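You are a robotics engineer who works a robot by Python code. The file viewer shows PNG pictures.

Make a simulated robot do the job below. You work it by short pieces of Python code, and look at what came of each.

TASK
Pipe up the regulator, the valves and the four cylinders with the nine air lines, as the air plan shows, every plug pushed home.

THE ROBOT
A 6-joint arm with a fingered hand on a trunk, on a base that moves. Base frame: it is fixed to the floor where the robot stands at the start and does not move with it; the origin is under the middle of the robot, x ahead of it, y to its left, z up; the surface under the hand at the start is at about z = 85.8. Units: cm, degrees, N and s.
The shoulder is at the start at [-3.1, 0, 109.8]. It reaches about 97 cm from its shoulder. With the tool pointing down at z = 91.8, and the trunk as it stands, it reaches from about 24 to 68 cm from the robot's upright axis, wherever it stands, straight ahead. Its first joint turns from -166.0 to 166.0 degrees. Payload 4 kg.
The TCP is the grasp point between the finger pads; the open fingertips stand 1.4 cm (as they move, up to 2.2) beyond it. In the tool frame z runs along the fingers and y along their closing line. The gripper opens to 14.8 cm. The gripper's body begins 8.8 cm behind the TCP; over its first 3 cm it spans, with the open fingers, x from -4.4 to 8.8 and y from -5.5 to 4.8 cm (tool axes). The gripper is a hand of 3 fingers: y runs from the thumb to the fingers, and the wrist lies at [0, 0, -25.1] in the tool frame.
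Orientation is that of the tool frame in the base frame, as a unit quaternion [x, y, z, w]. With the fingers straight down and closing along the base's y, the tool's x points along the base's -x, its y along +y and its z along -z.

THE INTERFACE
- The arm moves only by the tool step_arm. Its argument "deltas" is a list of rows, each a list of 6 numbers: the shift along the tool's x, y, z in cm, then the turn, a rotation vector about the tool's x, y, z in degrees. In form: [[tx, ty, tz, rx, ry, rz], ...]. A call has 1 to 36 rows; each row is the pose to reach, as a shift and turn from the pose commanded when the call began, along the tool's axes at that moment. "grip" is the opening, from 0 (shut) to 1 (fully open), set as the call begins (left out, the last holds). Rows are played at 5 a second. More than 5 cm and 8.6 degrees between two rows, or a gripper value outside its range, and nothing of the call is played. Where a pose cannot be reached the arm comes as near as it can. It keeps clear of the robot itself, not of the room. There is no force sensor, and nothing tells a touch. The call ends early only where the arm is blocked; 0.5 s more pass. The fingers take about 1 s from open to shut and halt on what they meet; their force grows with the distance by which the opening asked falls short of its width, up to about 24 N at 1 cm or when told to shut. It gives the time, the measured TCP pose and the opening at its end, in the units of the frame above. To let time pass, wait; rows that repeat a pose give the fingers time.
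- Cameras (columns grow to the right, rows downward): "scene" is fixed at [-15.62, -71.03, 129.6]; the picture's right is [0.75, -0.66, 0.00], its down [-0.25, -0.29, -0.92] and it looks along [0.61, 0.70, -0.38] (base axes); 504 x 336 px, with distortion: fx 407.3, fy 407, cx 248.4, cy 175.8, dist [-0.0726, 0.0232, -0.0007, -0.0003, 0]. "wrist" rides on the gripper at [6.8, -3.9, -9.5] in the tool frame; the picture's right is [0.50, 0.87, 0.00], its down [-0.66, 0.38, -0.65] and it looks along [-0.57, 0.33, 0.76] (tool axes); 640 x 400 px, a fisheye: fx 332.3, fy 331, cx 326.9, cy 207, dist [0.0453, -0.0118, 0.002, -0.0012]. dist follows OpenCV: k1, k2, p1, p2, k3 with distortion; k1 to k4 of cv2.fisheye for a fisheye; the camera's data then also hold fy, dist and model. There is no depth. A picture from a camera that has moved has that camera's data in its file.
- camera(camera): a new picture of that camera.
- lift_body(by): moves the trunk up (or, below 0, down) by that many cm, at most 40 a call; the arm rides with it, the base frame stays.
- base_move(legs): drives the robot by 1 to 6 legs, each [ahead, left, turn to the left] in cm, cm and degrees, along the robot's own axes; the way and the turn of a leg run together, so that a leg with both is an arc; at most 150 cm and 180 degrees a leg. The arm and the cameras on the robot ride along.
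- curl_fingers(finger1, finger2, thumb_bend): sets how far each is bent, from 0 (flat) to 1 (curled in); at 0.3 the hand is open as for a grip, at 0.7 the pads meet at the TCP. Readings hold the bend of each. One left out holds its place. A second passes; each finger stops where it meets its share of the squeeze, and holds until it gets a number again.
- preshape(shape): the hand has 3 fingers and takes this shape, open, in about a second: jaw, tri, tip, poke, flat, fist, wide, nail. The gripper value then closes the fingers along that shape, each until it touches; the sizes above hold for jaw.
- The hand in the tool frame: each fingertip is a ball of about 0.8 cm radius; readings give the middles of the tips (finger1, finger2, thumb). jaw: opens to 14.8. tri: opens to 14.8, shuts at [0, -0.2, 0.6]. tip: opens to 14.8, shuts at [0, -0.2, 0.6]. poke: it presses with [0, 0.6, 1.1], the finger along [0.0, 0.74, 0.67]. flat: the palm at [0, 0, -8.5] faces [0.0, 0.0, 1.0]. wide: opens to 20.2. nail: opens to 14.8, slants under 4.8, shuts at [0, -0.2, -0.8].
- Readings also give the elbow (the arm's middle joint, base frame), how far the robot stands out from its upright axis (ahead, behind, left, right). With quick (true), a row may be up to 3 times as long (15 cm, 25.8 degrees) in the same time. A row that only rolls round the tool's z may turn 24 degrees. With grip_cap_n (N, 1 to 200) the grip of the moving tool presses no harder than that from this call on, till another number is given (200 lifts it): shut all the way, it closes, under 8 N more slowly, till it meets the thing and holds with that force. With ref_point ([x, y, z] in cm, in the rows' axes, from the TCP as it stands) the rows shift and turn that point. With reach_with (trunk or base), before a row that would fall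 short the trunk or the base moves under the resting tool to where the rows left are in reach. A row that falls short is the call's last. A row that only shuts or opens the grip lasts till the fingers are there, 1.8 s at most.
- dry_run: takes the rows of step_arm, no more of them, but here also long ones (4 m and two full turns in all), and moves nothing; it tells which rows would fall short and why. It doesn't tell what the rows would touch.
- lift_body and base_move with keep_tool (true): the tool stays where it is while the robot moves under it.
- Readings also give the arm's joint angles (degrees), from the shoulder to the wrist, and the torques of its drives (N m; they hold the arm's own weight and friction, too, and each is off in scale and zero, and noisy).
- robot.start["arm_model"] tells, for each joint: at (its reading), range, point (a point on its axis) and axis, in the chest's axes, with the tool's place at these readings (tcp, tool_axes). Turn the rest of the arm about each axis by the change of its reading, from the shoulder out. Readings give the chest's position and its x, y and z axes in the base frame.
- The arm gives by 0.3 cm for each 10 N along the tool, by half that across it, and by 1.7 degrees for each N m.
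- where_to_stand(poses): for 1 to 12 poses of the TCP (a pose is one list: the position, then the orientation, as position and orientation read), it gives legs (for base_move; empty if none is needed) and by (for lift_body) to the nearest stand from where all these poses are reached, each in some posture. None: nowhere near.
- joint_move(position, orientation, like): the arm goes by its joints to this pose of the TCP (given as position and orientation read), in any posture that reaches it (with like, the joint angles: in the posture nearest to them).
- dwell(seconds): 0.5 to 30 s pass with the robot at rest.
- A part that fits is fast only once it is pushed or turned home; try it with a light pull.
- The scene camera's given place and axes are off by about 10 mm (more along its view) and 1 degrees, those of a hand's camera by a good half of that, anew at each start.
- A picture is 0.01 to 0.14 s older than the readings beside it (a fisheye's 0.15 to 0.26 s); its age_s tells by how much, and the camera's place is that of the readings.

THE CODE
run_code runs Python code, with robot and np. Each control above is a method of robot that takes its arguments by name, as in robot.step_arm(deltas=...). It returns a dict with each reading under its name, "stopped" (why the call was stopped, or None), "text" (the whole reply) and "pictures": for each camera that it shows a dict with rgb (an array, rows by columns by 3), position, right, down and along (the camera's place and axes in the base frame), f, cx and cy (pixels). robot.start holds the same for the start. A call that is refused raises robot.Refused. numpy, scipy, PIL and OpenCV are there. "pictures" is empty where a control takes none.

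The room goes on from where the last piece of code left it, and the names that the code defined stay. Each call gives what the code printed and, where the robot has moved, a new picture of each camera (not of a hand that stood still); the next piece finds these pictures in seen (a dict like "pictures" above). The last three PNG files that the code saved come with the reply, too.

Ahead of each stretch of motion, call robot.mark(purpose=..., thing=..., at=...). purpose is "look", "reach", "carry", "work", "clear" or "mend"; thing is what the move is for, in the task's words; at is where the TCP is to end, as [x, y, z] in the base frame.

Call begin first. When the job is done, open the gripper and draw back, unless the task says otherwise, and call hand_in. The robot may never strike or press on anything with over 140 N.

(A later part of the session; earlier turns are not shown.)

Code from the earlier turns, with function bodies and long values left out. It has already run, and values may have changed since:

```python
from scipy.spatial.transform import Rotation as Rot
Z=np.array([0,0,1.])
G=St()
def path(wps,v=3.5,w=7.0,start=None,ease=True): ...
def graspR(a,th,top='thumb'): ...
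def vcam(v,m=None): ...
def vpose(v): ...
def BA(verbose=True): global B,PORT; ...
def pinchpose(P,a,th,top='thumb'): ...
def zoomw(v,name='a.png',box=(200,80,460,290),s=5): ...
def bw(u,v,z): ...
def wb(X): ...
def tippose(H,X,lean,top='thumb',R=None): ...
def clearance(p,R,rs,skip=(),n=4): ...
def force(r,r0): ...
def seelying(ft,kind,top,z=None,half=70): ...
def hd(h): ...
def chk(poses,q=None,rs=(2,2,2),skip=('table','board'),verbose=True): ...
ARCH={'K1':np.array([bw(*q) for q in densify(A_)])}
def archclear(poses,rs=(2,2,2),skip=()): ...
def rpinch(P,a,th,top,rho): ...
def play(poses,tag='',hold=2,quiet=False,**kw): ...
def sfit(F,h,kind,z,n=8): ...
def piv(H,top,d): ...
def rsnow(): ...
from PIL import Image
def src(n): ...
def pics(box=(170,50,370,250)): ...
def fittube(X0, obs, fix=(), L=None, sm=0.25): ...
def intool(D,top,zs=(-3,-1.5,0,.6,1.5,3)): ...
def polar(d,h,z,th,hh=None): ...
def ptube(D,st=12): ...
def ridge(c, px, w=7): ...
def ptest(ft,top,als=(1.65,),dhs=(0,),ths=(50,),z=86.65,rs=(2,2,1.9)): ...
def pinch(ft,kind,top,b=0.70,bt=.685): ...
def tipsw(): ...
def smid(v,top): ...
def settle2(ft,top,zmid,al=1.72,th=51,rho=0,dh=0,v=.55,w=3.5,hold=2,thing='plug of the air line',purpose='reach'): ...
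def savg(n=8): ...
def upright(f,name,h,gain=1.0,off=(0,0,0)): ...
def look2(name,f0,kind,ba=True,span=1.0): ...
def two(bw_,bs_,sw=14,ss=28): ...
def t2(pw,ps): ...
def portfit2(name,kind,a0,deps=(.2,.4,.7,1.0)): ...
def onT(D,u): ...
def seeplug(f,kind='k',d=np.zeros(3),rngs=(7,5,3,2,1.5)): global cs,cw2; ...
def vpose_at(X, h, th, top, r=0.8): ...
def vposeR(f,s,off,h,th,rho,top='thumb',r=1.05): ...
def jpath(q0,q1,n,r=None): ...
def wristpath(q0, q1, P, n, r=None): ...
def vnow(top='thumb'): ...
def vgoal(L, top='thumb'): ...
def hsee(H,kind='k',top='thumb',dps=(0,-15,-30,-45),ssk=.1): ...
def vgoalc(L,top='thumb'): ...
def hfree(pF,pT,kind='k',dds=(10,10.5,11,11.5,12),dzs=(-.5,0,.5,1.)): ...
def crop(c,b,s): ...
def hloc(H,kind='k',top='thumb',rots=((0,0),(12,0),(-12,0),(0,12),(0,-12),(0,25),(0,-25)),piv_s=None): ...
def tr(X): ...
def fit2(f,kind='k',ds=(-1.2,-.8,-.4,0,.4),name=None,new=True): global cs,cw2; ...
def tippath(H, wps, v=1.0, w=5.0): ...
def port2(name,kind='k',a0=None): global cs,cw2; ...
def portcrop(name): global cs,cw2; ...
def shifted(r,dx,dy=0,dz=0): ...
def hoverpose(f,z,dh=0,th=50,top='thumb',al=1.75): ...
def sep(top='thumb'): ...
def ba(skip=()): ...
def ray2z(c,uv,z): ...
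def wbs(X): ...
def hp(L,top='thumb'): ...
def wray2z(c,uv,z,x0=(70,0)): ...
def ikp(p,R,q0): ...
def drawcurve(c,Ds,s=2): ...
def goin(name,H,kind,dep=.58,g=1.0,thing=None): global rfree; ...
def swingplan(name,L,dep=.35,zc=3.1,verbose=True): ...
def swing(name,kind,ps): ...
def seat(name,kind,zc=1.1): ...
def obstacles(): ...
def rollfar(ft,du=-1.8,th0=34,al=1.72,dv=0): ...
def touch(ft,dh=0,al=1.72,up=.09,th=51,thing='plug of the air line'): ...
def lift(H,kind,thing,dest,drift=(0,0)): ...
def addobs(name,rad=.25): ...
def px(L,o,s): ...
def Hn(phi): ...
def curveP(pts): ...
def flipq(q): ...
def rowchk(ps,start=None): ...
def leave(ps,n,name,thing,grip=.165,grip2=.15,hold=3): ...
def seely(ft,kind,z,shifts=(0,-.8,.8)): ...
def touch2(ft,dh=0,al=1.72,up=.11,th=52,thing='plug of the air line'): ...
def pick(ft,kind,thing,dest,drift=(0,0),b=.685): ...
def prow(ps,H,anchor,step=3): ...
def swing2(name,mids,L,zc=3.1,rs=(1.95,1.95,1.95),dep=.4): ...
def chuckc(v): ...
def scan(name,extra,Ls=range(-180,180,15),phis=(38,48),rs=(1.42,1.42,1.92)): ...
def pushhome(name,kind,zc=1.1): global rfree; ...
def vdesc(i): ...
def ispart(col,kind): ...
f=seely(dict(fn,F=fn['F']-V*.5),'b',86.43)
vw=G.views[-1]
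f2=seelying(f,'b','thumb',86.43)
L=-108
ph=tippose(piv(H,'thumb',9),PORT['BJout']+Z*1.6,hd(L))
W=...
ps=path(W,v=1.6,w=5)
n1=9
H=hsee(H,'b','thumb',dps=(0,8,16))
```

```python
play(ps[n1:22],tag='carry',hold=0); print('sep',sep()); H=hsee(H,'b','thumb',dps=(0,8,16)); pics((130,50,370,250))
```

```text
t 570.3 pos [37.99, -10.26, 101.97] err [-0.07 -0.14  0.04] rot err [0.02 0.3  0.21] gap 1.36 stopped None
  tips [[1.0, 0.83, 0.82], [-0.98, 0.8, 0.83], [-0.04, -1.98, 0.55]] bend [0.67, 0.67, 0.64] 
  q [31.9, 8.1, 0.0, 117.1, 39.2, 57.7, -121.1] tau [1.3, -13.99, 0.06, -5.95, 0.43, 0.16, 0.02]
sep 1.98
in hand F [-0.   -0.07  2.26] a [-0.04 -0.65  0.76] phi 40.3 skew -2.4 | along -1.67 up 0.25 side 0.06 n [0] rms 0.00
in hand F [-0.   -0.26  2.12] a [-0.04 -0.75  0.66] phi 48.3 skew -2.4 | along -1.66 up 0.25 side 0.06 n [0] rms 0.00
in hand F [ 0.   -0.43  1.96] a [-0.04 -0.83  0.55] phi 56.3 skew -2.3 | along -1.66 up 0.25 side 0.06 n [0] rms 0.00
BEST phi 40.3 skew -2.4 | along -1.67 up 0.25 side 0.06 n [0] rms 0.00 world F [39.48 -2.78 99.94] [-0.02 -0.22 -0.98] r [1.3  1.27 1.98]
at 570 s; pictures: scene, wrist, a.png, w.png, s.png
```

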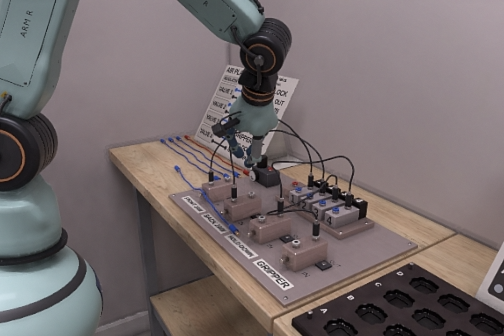

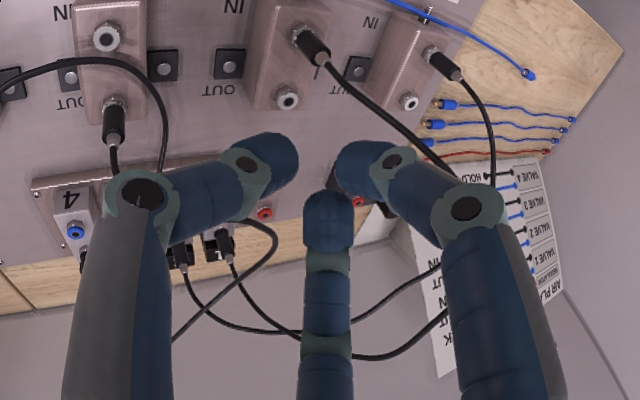

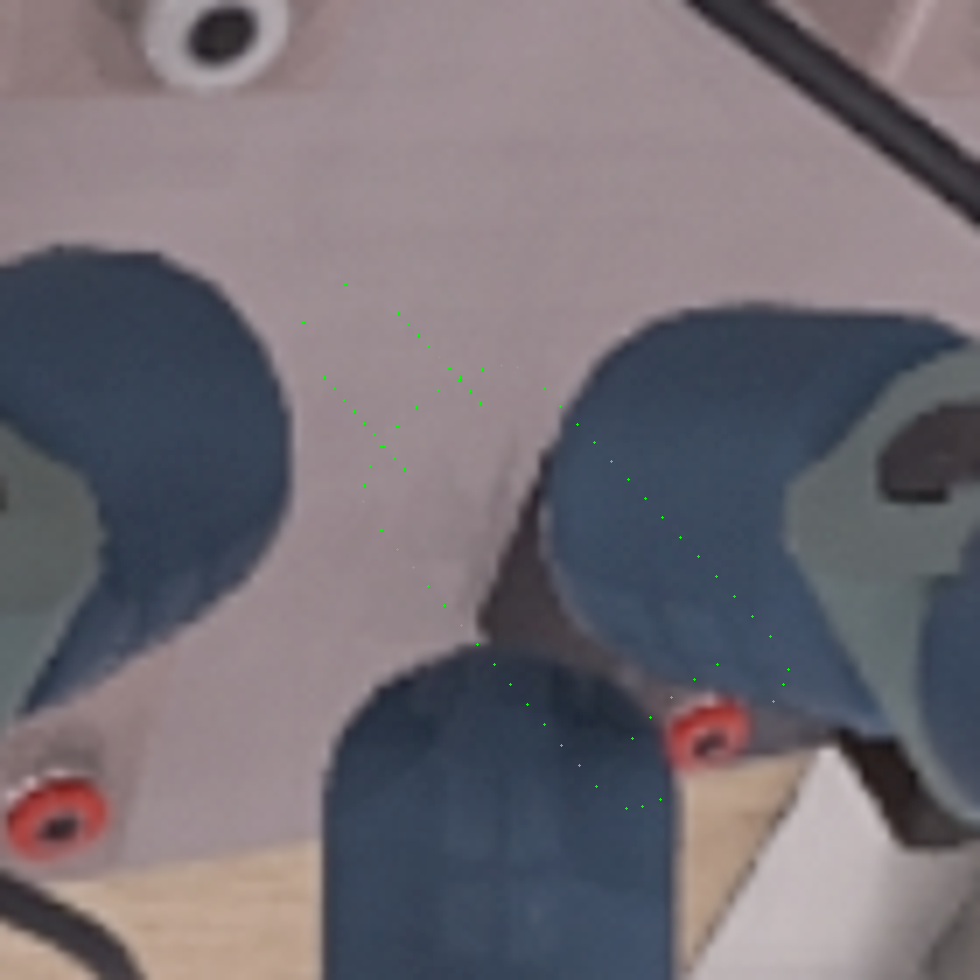

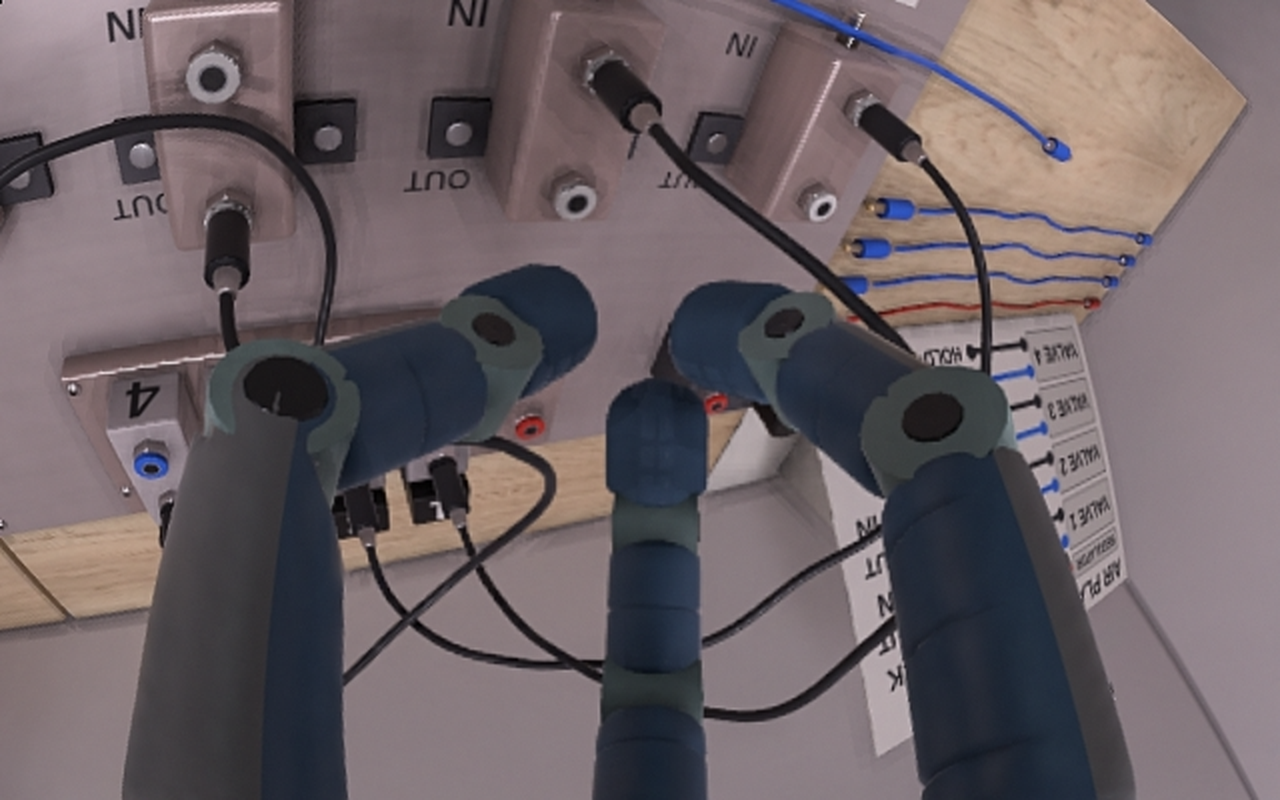

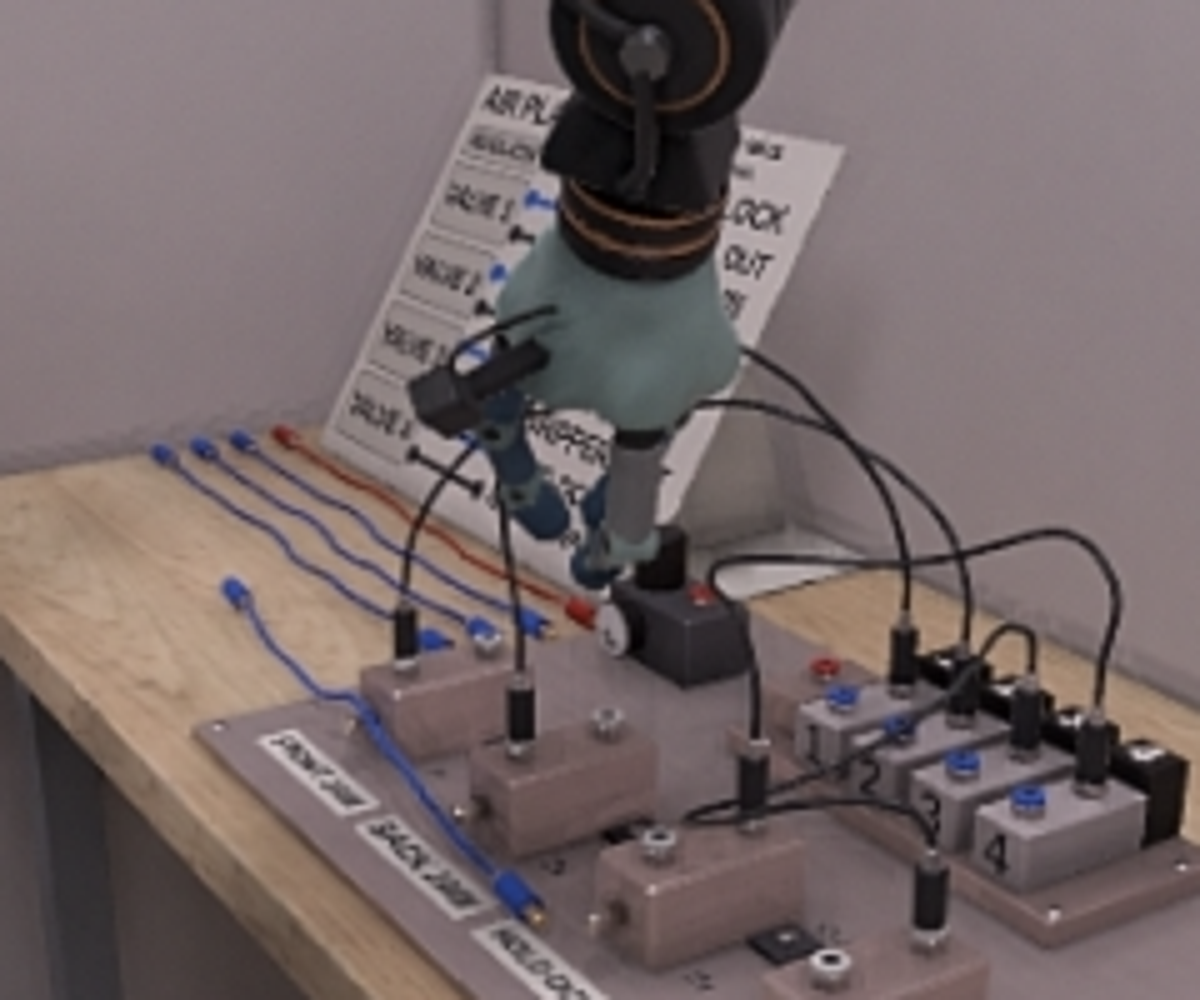

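```python
cs=savg(10)
Image.fromarray(crop(cs,(160,155,260,245),11)).save('s.png')
F0=ray2z(cs,px([(528,908)],(130,50),5)[0],86.43); print(wb(F0), wb(ray2z(cs,px([(233,590)],(130,50),5)[0],85.63)))
fn=sfit(F0,-95,'b',86.43)
Image.fromarray(np.hstack([zoomw(G.views[183],None,(240,90,400,250),5),zoomw(G.views[181],None,(240,90,400,250),5)])).save('w.png')
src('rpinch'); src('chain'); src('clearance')
```

```text
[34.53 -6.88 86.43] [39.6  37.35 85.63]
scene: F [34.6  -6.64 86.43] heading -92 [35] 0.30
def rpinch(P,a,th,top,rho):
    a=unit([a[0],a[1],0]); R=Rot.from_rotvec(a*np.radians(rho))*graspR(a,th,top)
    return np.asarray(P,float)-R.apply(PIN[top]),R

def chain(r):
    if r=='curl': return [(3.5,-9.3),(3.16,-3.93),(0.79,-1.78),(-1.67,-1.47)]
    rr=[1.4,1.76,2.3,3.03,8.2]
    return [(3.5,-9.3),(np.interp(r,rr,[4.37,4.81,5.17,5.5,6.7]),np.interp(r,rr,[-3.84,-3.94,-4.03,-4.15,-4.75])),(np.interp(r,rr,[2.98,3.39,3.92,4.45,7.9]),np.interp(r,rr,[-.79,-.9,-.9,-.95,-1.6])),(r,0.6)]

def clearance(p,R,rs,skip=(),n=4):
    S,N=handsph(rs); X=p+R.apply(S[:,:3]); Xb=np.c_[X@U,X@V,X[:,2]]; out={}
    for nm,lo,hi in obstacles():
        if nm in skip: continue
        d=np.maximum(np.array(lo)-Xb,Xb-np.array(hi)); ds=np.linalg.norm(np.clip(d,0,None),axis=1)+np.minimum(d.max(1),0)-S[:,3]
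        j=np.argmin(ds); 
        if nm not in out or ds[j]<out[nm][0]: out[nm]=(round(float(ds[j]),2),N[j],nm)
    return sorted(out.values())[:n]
at 570 s; pictures: s.png, c.png, w.png
```

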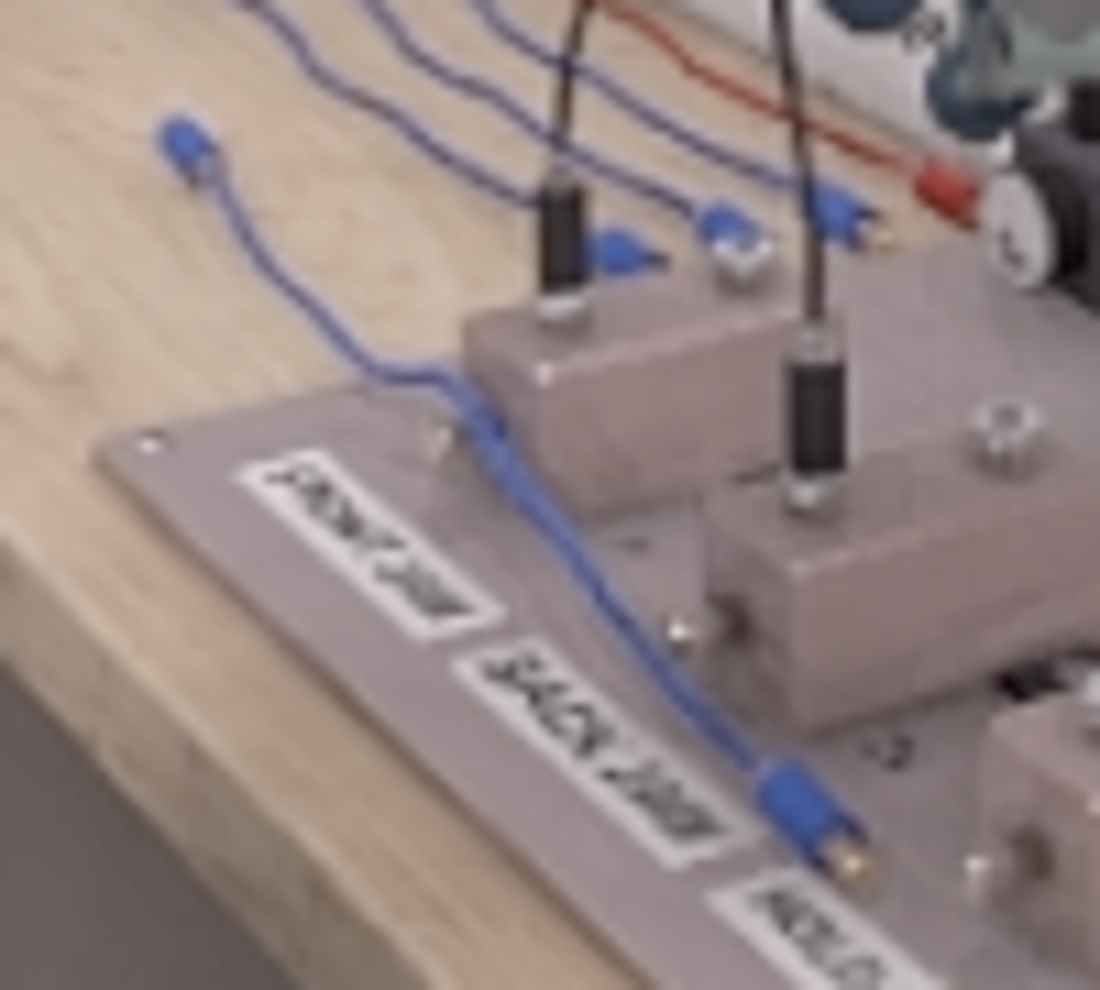

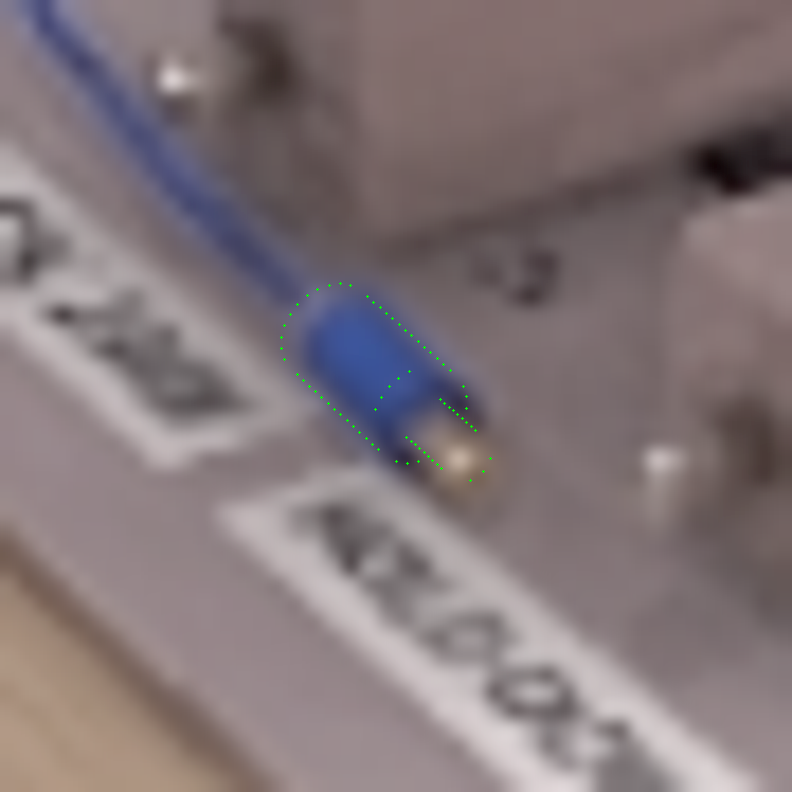

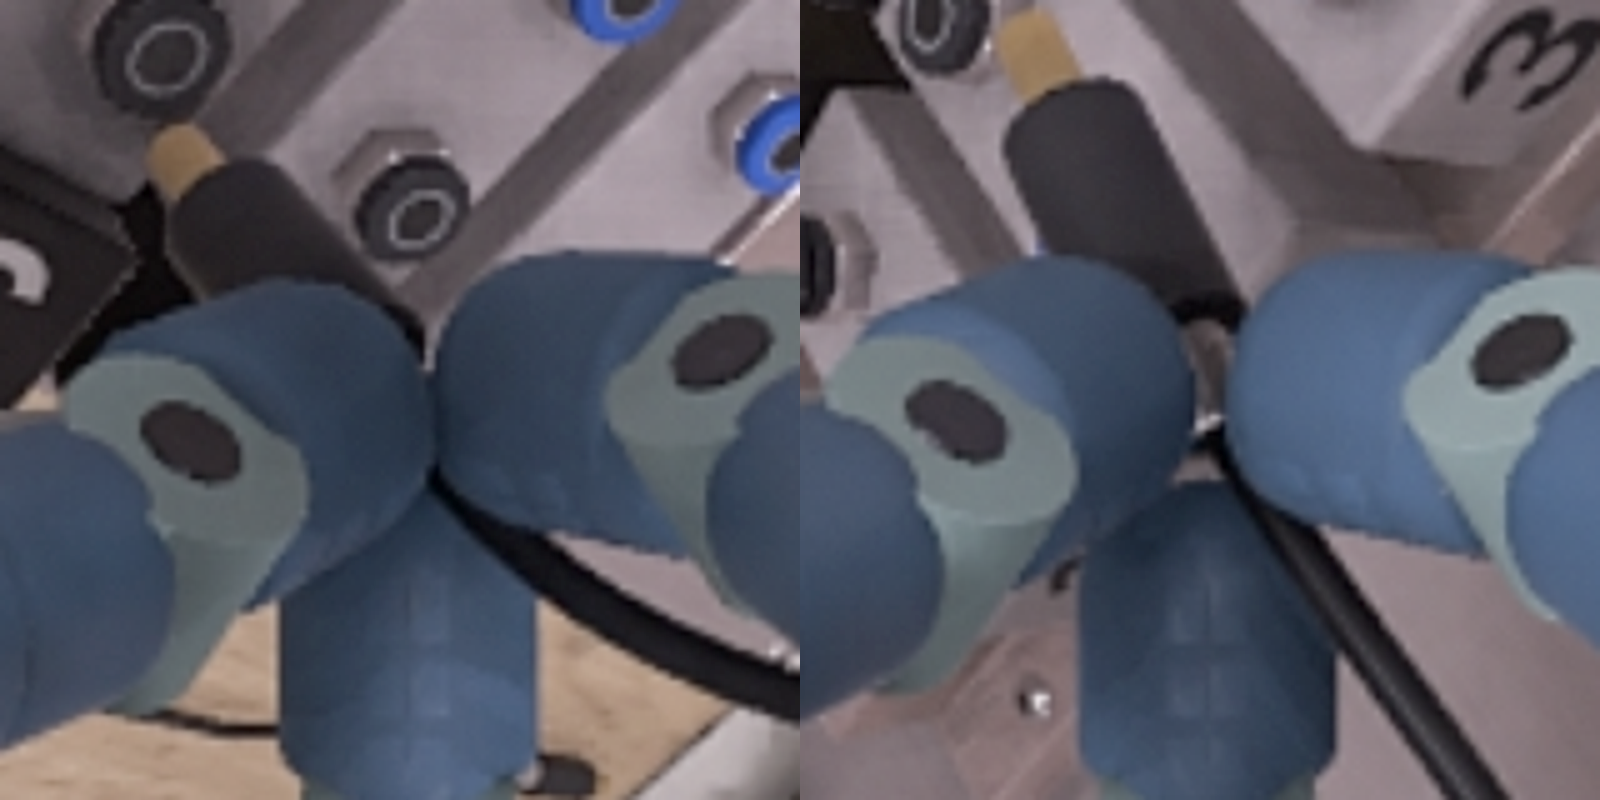

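```python
F=bw(34.3,-7.4,86.43)
for dh in (0,8,16):
    for th in (15,20,25,30,35,40):
        a=hd(-92+dh); p,R=pinchpose(F-hd(-92)*1.7+Z*.2,a,th); print(dh,th,clearance(p,R,(1.95,1.95,1.95),skip=('board','table'),n=2),archclear([(p,R)])[0][:3])
for u,v,h in [(32,-10.6,-88),(31.5,-10.6,-85),(32,-11.5,-85),(32.5,-10,-85)]:
    p,R=pinchpose(bw(u,v,86.6),hd(h),50.5); print(u,v,h,clearance(p,R,(1.95,1.95,1.95),skip=('board','table'),n=2)); print(ikp(p,R) if False else '')
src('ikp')
```

```text
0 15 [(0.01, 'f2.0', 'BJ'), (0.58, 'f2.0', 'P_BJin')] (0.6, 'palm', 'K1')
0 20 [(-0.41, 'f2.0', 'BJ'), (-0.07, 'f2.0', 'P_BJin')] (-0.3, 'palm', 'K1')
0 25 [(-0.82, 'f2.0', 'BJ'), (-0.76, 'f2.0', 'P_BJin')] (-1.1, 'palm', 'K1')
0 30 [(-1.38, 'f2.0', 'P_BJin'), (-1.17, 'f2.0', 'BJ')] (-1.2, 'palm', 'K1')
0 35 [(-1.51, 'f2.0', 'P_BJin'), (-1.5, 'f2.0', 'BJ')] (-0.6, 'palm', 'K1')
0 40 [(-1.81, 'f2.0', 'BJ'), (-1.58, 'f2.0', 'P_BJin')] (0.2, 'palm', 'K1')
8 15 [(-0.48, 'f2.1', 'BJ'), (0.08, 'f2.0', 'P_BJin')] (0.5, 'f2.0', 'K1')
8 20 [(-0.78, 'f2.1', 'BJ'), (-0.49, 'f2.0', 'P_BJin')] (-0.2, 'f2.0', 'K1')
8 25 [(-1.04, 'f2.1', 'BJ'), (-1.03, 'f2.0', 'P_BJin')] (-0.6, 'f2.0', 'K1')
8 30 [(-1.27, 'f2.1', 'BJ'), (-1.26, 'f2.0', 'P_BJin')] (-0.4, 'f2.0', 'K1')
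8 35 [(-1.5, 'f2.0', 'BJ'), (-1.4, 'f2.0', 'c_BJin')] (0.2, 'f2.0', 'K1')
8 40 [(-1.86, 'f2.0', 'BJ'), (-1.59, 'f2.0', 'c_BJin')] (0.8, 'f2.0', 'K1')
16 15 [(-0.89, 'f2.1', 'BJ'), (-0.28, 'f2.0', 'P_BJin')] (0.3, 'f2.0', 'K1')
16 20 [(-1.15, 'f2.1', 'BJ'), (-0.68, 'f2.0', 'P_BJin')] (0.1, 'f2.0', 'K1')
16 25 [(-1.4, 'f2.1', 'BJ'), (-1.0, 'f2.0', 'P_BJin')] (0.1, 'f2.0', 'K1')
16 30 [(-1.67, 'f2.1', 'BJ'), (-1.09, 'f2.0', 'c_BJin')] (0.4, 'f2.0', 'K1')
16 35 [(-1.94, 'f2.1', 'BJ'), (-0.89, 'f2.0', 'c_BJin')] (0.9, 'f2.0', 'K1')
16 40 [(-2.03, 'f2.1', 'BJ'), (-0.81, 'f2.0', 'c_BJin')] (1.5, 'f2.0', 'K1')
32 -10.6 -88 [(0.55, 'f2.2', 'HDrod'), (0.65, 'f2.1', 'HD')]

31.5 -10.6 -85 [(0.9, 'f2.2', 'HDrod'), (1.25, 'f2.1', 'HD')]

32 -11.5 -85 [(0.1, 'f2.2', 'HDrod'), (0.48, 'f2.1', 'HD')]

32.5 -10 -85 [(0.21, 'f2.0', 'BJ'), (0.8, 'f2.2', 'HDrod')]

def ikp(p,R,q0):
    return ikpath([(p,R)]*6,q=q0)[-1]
at 570 s; pictures: none, as the robot has not moved
```

```python
for dh in (-8,0):
  for th in (0,5,10):
    a=hd(-92+dh); p,R=pinchpose(F-hd(-92)*1.7+Z*.2,a,th); print(dh,th,clearance(p,R,(1.95,1.95,3.3),skip=('board','table'),n=2),archclear([(p,R)])[0][:3])
ps=path(hp([(35.5,-5.2,98,262,-5),(34.3,-5.8,92.5,266,6),(34.3,-5.8,88.8,266,6)]),v=2.5,w=7); chk(ps); print(archclear(ps))
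robot.mark(purpose='mend',thing='dropped plug of the first blue air line',at=ps[-1][0].tolist())
play(ps,tag='hover',hold=2,grip=.15)
f=seely(dict(fn,F=F),'b',86.43)
```

```text
-8 0 [(0.13, 'th.1', 'HDrod'), (1.64, 'f2.1', 'BJ')] (2.0, 'palm', 'K3')
-8 5 [(0.21, 'th.2', 'HDrod'), (1.29, 'f2.1', 'BJ')] (2.6, 'f2.0', 'K1')
-8 10 [(0.35, 'th.2', 'HDrod'), (0.92, 'f2.0', 'BJ')] (1.9, 'palm', 'K1')
0 0 [(-0.62, 'th.1', 'HDrod'), (1.09, 'f2.1', 'BJ')] (2.3, 'palm', 'K3')
0 5 [(-0.4, 'th.2', 'HDrod'), (0.73, 'f2.1', 'BJ')] (2.1, 'f2.0', 'K1')
0 10 [(-0.14, 'th.2', 'HDrod'), (0.38, 'f2.1', 'BJ')] (1.5, 'f2.0', 'K1')
rows 9 end q [ 15.  14.   0. 129.  -8.  28. -85.] min margin [133.  88.  99.  18. 128.  59.  53.] min q6 28 max step 8 err 0.02 clear ((1.48, 'th.2', 'HD'), 8)
[(2.2, 'f2.0', 'K1', 7), (2.6, 'f2.1', 'K3', 4), (4.5, 'f2.0', 'K4', 5), (10.6, 'f2.1', 'K2', 0)]
t 572.5 pos [32.78, -12.19, 89.43] err [ 0.09 -0.06 -0.05] rot err [ 0.34 -0.04  0.33] gap 2.19 stopped None
  tips [[1.66, 0.86, 0.68], [-1.73, 0.99, 0.55], [-0.04, -1.98, 0.55]] bend [0.64, 0.64, 0.64] 
  q [15.3, 13.8, 0.0, 129.0, -7.0, 28.7, -85.6] tau [0.9, -14.48, 0.04, -4.07, -0.04, -0.13, 0.0]
lying [34.41 -7.24 86.37] heading -94.2 phi 84.1 skew 0.4 | along -1.60 up 2.39 side -0.10 n [47] rms 0.64
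at 573 s; pictures: scene, wrist, a.png
```

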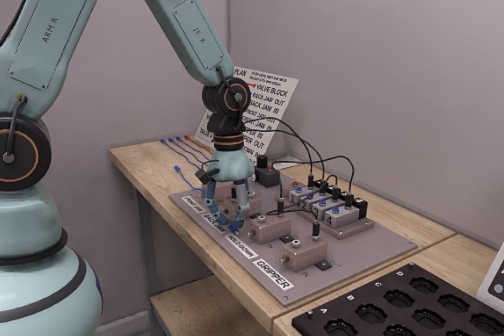

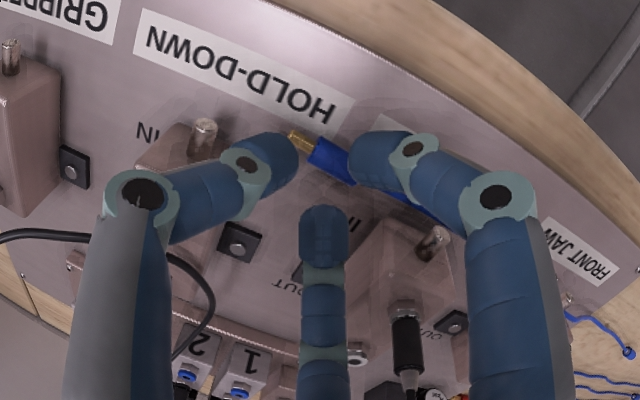

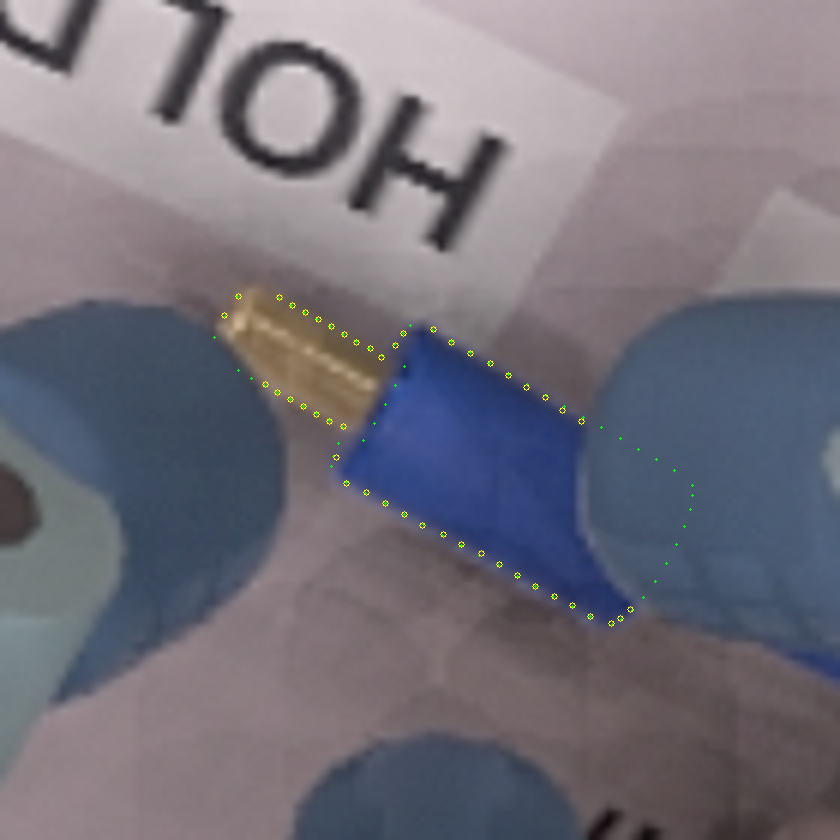

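```python
vw=G.views[-1]
for dh,th in [(-6,14),(-6,16),(-8,16),(-8,18),(-10,18)]:
    a=Rot.from_euler('z',dh,degrees=True).apply(f['a']); _,R=rpinch(f['F'],a,th,'thumb',0); p=f['F']-f['a']*1.85+Z*.2-R.apply(smid(vw,'thumb'))
    Tt=p+R.apply([0,-1.98,.55]); s=np.clip((Tt-f['F'])@f['a'],0,1.2)
    print(dh,th,clearance(p,R,(1.9,1.95,1.98),skip=('board','table'),n=2),'thumb-stem %.2f'%(np.linalg.norm(Tt-f['F']-f['a']*s)-1.1))
r0=touch2(f,dh=-8,al=1.85,up=.2,th=17,thing='dropped plug of the first blue air line')
f2=seelying(f,'b','thumb',86.4)
```

```text
-6 14 [(0.43, 'f2.0', 'BJ'), (1.07, 'f2.0', 'P_BJin')] thumb-stem -0.08
-6 16 [(0.26, 'f2.0', 'BJ'), (0.84, 'f2.0', 'P_BJin')] thumb-stem 0.01
-8 16 [(0.4, 'f2.0', 'BJ'), (0.98, 'f2.0', 'P_BJin')] thumb-stem 0.04
-8 18 [(0.24, 'f2.0', 'BJ'), (0.7, 'f2.0', 'P_BJin')] thumb-stem 0.13
-10 18 [(0.38, 'f2.0', 'BJ'), (0.85, 'f2.0', 'P_BJin')] thumb-stem 0.16
settle [ 0.06  0.42 -2.03]
t 574.8 pos [32.73, -11.65, 87.61] err [-0.09  0.08  0.16] rot err [0.01 0.03 0.15] gap 2.21 stopped None
  tips [[1.51, 0.87, 0.6], [-1.72, 0.93, 0.56], [-0.04, -1.98, 0.55]] bend [0.65, 0.64, 0.64] 
  q [7.3, 18.9, 0.0, 127.3, -29.6, 33.0, -49.3] tau [0.25, -14.16, -0.02, -3.01, 0.02, 0.12, 0.01]
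force [ 1.44 -0.36  0.3 ]
lying [34.43 -7.17 86.43] heading -96.4 phi 72.5 skew -5.9 | along -1.72 up 0.26 side -0.08 n [50] rms 0.93
at 575 s; pictures: scene, wrist, a.png
```

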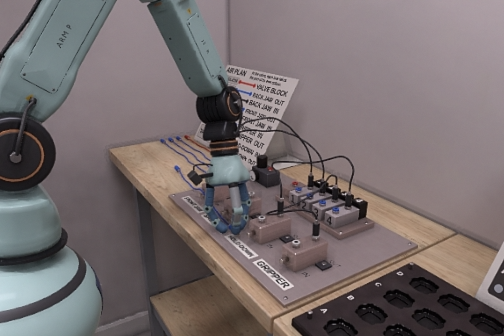

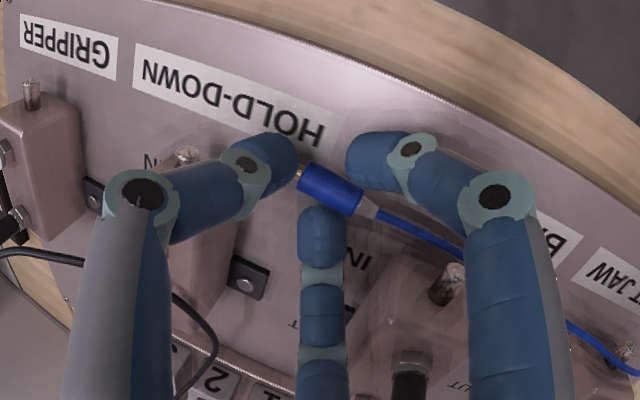

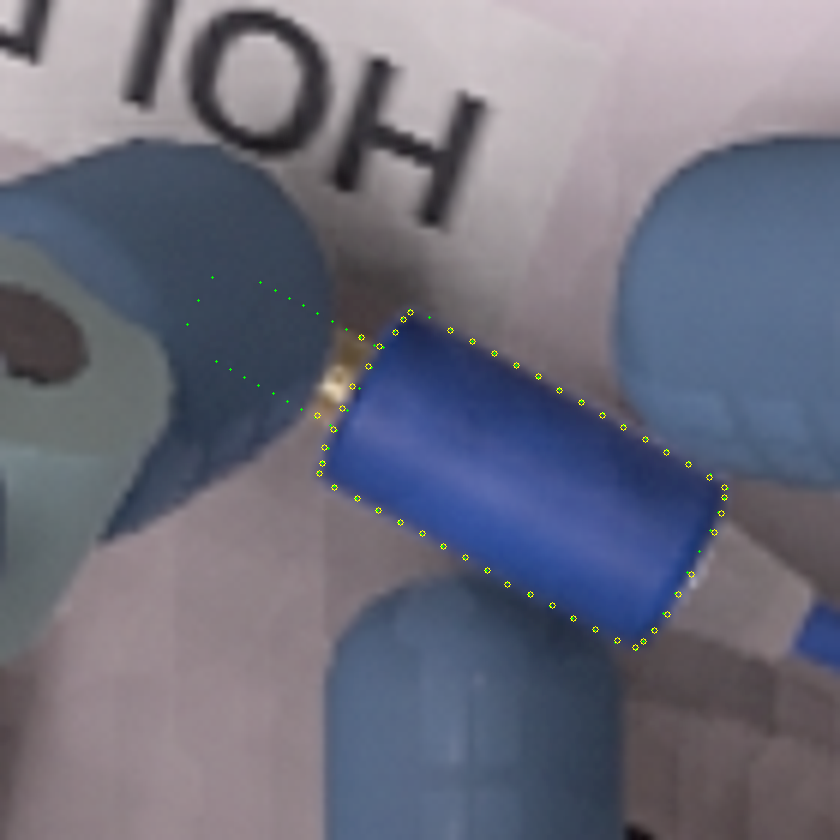

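```python
H=pinch(f2,'b','thumb',b=.685); print(sep())
```

```text
t 576.1 pos [32.72, -11.71, 87.77] err [-0.1   0.02  0.32] rot err [0.12 0.01 0.14] gap 1.39 stopped None
  tips [[1.28, 0.62, 0.82], [-1.24, 0.56, 0.74], [-0.04, -1.98, 0.55]] bend [0.66, 0.66, 0.64] 
  q [7.2, 18.7, 0.0, 127.3, -29.4, 33.1, -49.5] tau [0.71, -12.39, -0.09, -2.32, 0.01, -0.07, 0.06]
r [1.42 1.36 1.98]
in hand F [-0.05 -0.8   1.47] a [-0.09 -0.96  0.28] phi 73.5 skew -5.0 | along -1.53 up 0.27 side 0.06 n [39] rms 0.66
2.52
at 576 s; pictures: scene, wrist, a.png
```

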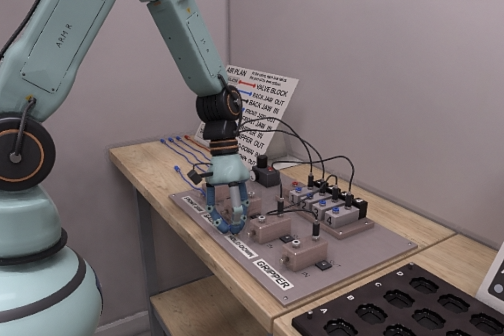

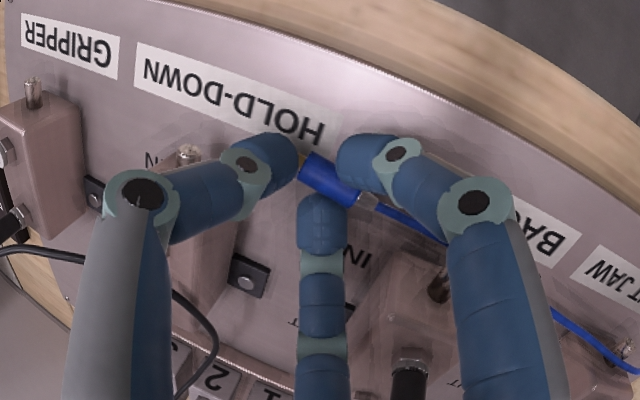

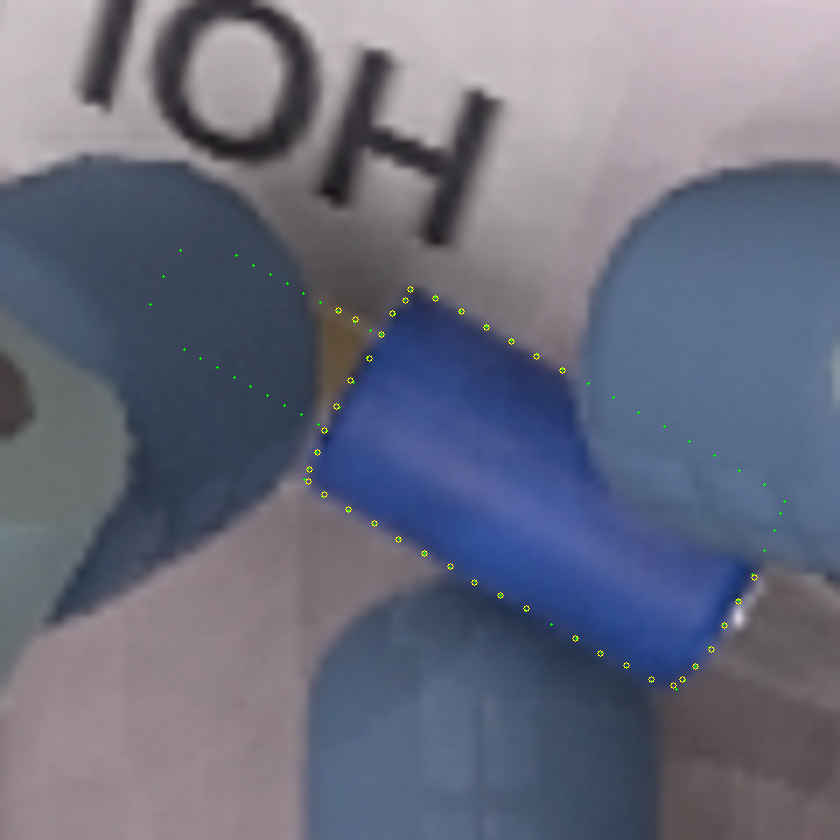

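```python
vw=G.views[-1]; p0,R0=vpose(vw); m=smid(vw,'thumb'); M0=wb(p0+R0.apply(m)); print(M0, wb(G.p+G.R.apply(m)))
def mp(u,v,z,h,th):
    R=graspR(hd(h),th); return bw(u,v,z)-R.apply(m),R
off=G.p-p0; off[2]=0
W=[mp(33.9,-5.7,M0[2]+.3,-102,17),mp(32.3,-7.3,M0[2]+.3,-97,20),mp(31.5,-10.2,M0[2]+.15,-88,30),mp(31.5,-10.7,M0[2]+.03,-85,42),mp(31.5,-10.8,M0[2]-.03,-85,50)]
W=[(p+off,R) for p,R in W]
ps=path(W,v=.9,w=4); chk(ps); print([clearance(p,R,rsnow(),skip=('board','table'),n=1)[0][0] for p,R in ps])
robot.mark(purpose='mend',thing='first blue air line',at=ps[-1][0].tolist()); r0=G.r
play(ps,tag='slide',hold=2); print('sep',sep(),force(G.r,r0)); H=hsee(H,'b','thumb',dps=(-33,-20,-10))
```

```text
[34.35 -5.79 86.73] [34.38 -5.79 86.53]
rows 13 end q [ -6.  28.   0. 135. -74.  53. -10.] min margin [157.  90.  99.  11.  90.  62. 122.] min q6 32 max step 7 err 0.00 clear ((0.49, 'f2.1', 'BJ'), 0)
[0.63, 0.79, 1.16, 1.58, 2.0, 1.72, 1.29, 1.17, 1.08, 1.04, 1.03, 1.02, 1.03]
t 579.2 pos [29.37, -15.71, 87.71] err [ 0.05 -0.04  0.06] rot err [ 0.31  0.22 -0.1 ] gap 1.0 stopped None
  tips [[0.8, 0.37, 0.98], [-0.53, 0.38, 1.01], [-0.04, -1.98, 0.55]] bend [0.67, 0.69, 0.64] 
  q [-5.6, 27.8, 0.0, 135.0, -73.2, 52.6, -10.5] tau [0.23, -14.96, -0.13, -1.33, -0.2, 0.61, 0.0]
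sep 1.33 [ 0.4  -1.26 -4.89]
in hand F [ 0.09 -0.42  2.31] a [-0.07 -0.65  0.76] phi 40.5 skew -4.2 | along -1.52 up 0.25 side 0.06 n [0] rms 0.00
in hand F [ 0.08 -0.7   2.1 ] a [-0.08 -0.8   0.59] phi 53.5 skew -4.5 | along -1.52 up 0.25 side 0.07 n [0] rms 0.00
in hand F [ 0.08 -0.88  1.9 ] a [-0.08 -0.89  0.45] phi 63.4 skew -4.7 | along -1.52 up 0.25 side 0.07 n [0] rms 0.00
BEST phi 40.5 skew -4.2 | along -1.52 up 0.25 side 0.06 n [0] rms 0.00 world F [ 31.66 -12.61  86.55] [ 0.16 -0.99  0.  ] r [0.88 0.65 1.98]
at 579 s; pictures: scene, wrist, a.png
```

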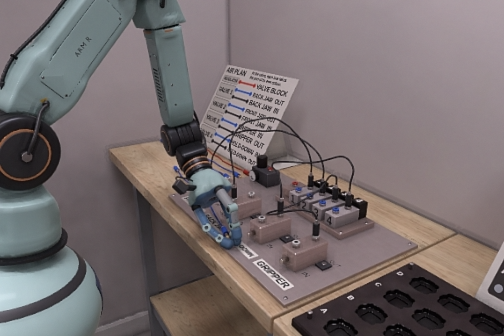

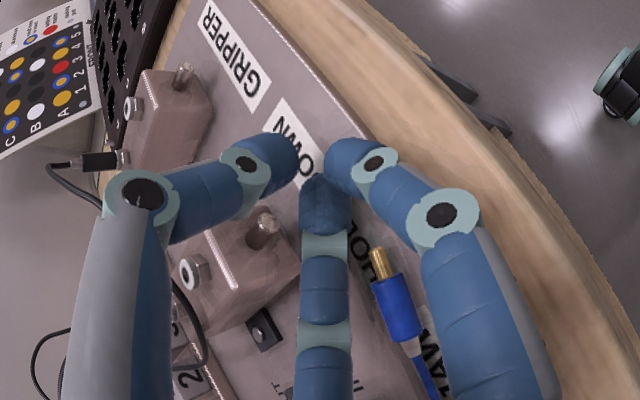

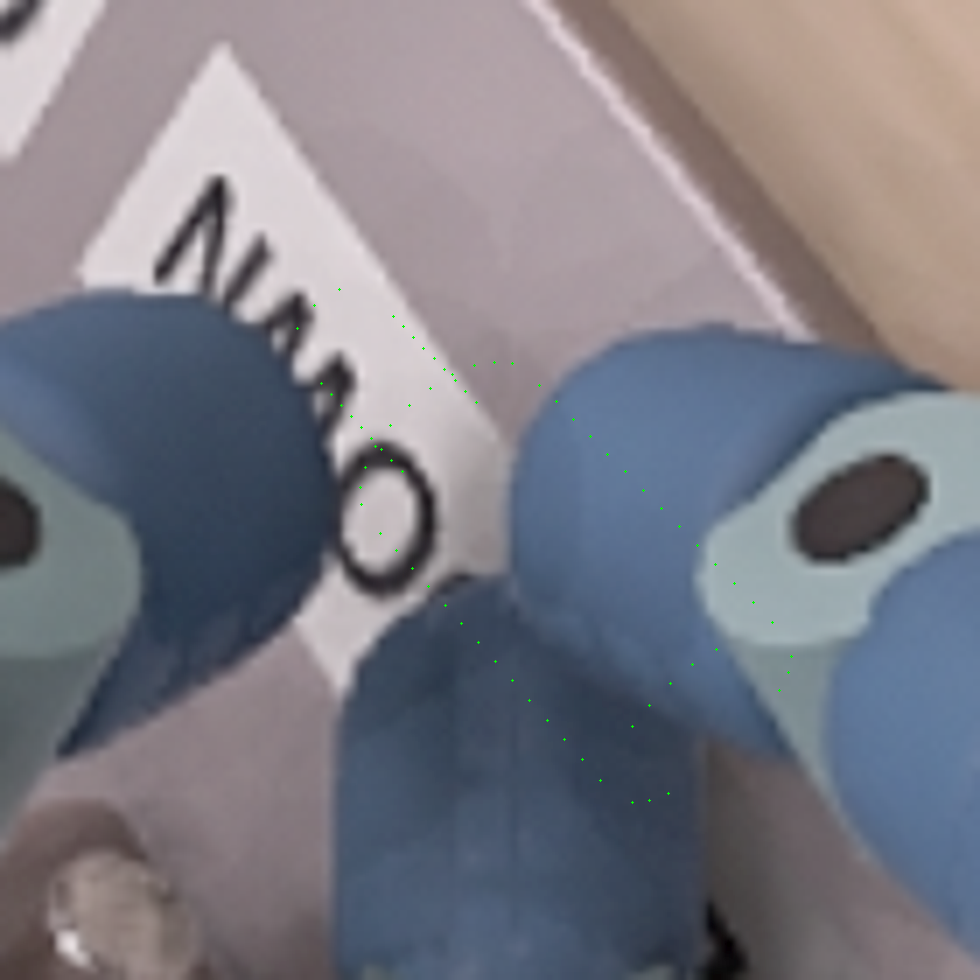

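```python
cs2=savg(10)
Image.fromarray(np.hstack([crop(cs,(165,158,245,245),9),crop(cs2,(165,158,245,245),9)])).save('s.png')
vw=G.views[-1]; c=vcam(vw); Fg=ray2z(c,(387,280),86.43); print(wb(Fg))
f=seely(dict(f,F=Fg,a=hd(-100)),'b',86.43)
for i in (235,236,237,263,264): print(i,G.views[i]['tag'],G.views[i]['tips'].tolist())
Image.fromarray(np.hstack([zoomw(G.views[-5],None,(340,0,640,200),3),zoomw(G.views[-2],None,(400,180,640,380),3)])).save('w.png'); print([v['tag'] for v in G.views[-7:]])
```

```text
[32.19 -6.92 86.43]
lying [32.16 -7.   86.48] heading -106.2 phi 40.4 skew 21.1 | along 4.12 up 0.29 side 0.46 n [64] rms 0.84
235 swing [[1.88, 1.1, 0.57], [-1.83, 0.99, 0.6], [-0.07, -1.99, 0.63]]
236 push [[0.97, 0.39, 0.62], [-1.11, 0.4, 0.5], [0.05, -0.79, 0.4]]
237 pull [[0.97, 0.39, 0.62], [-1.18, 0.35, 0.65], [-0.02, -0.79, 0.53]]
263 push [[0.98, 0.56, 0.59], [-1.05, 0.6, 0.64], [0.01, -0.81, 0.49]]
264 push [[0.98, 0.56, 0.59], [-1.13, 0.53, 0.64], [0.01, -0.81, 0.49]]
['lift', 'carry', 'carry', 'hover', 'settle', 'pinch', 'slide']
at 579 s; pictures: s.png, a.png, w.png
```

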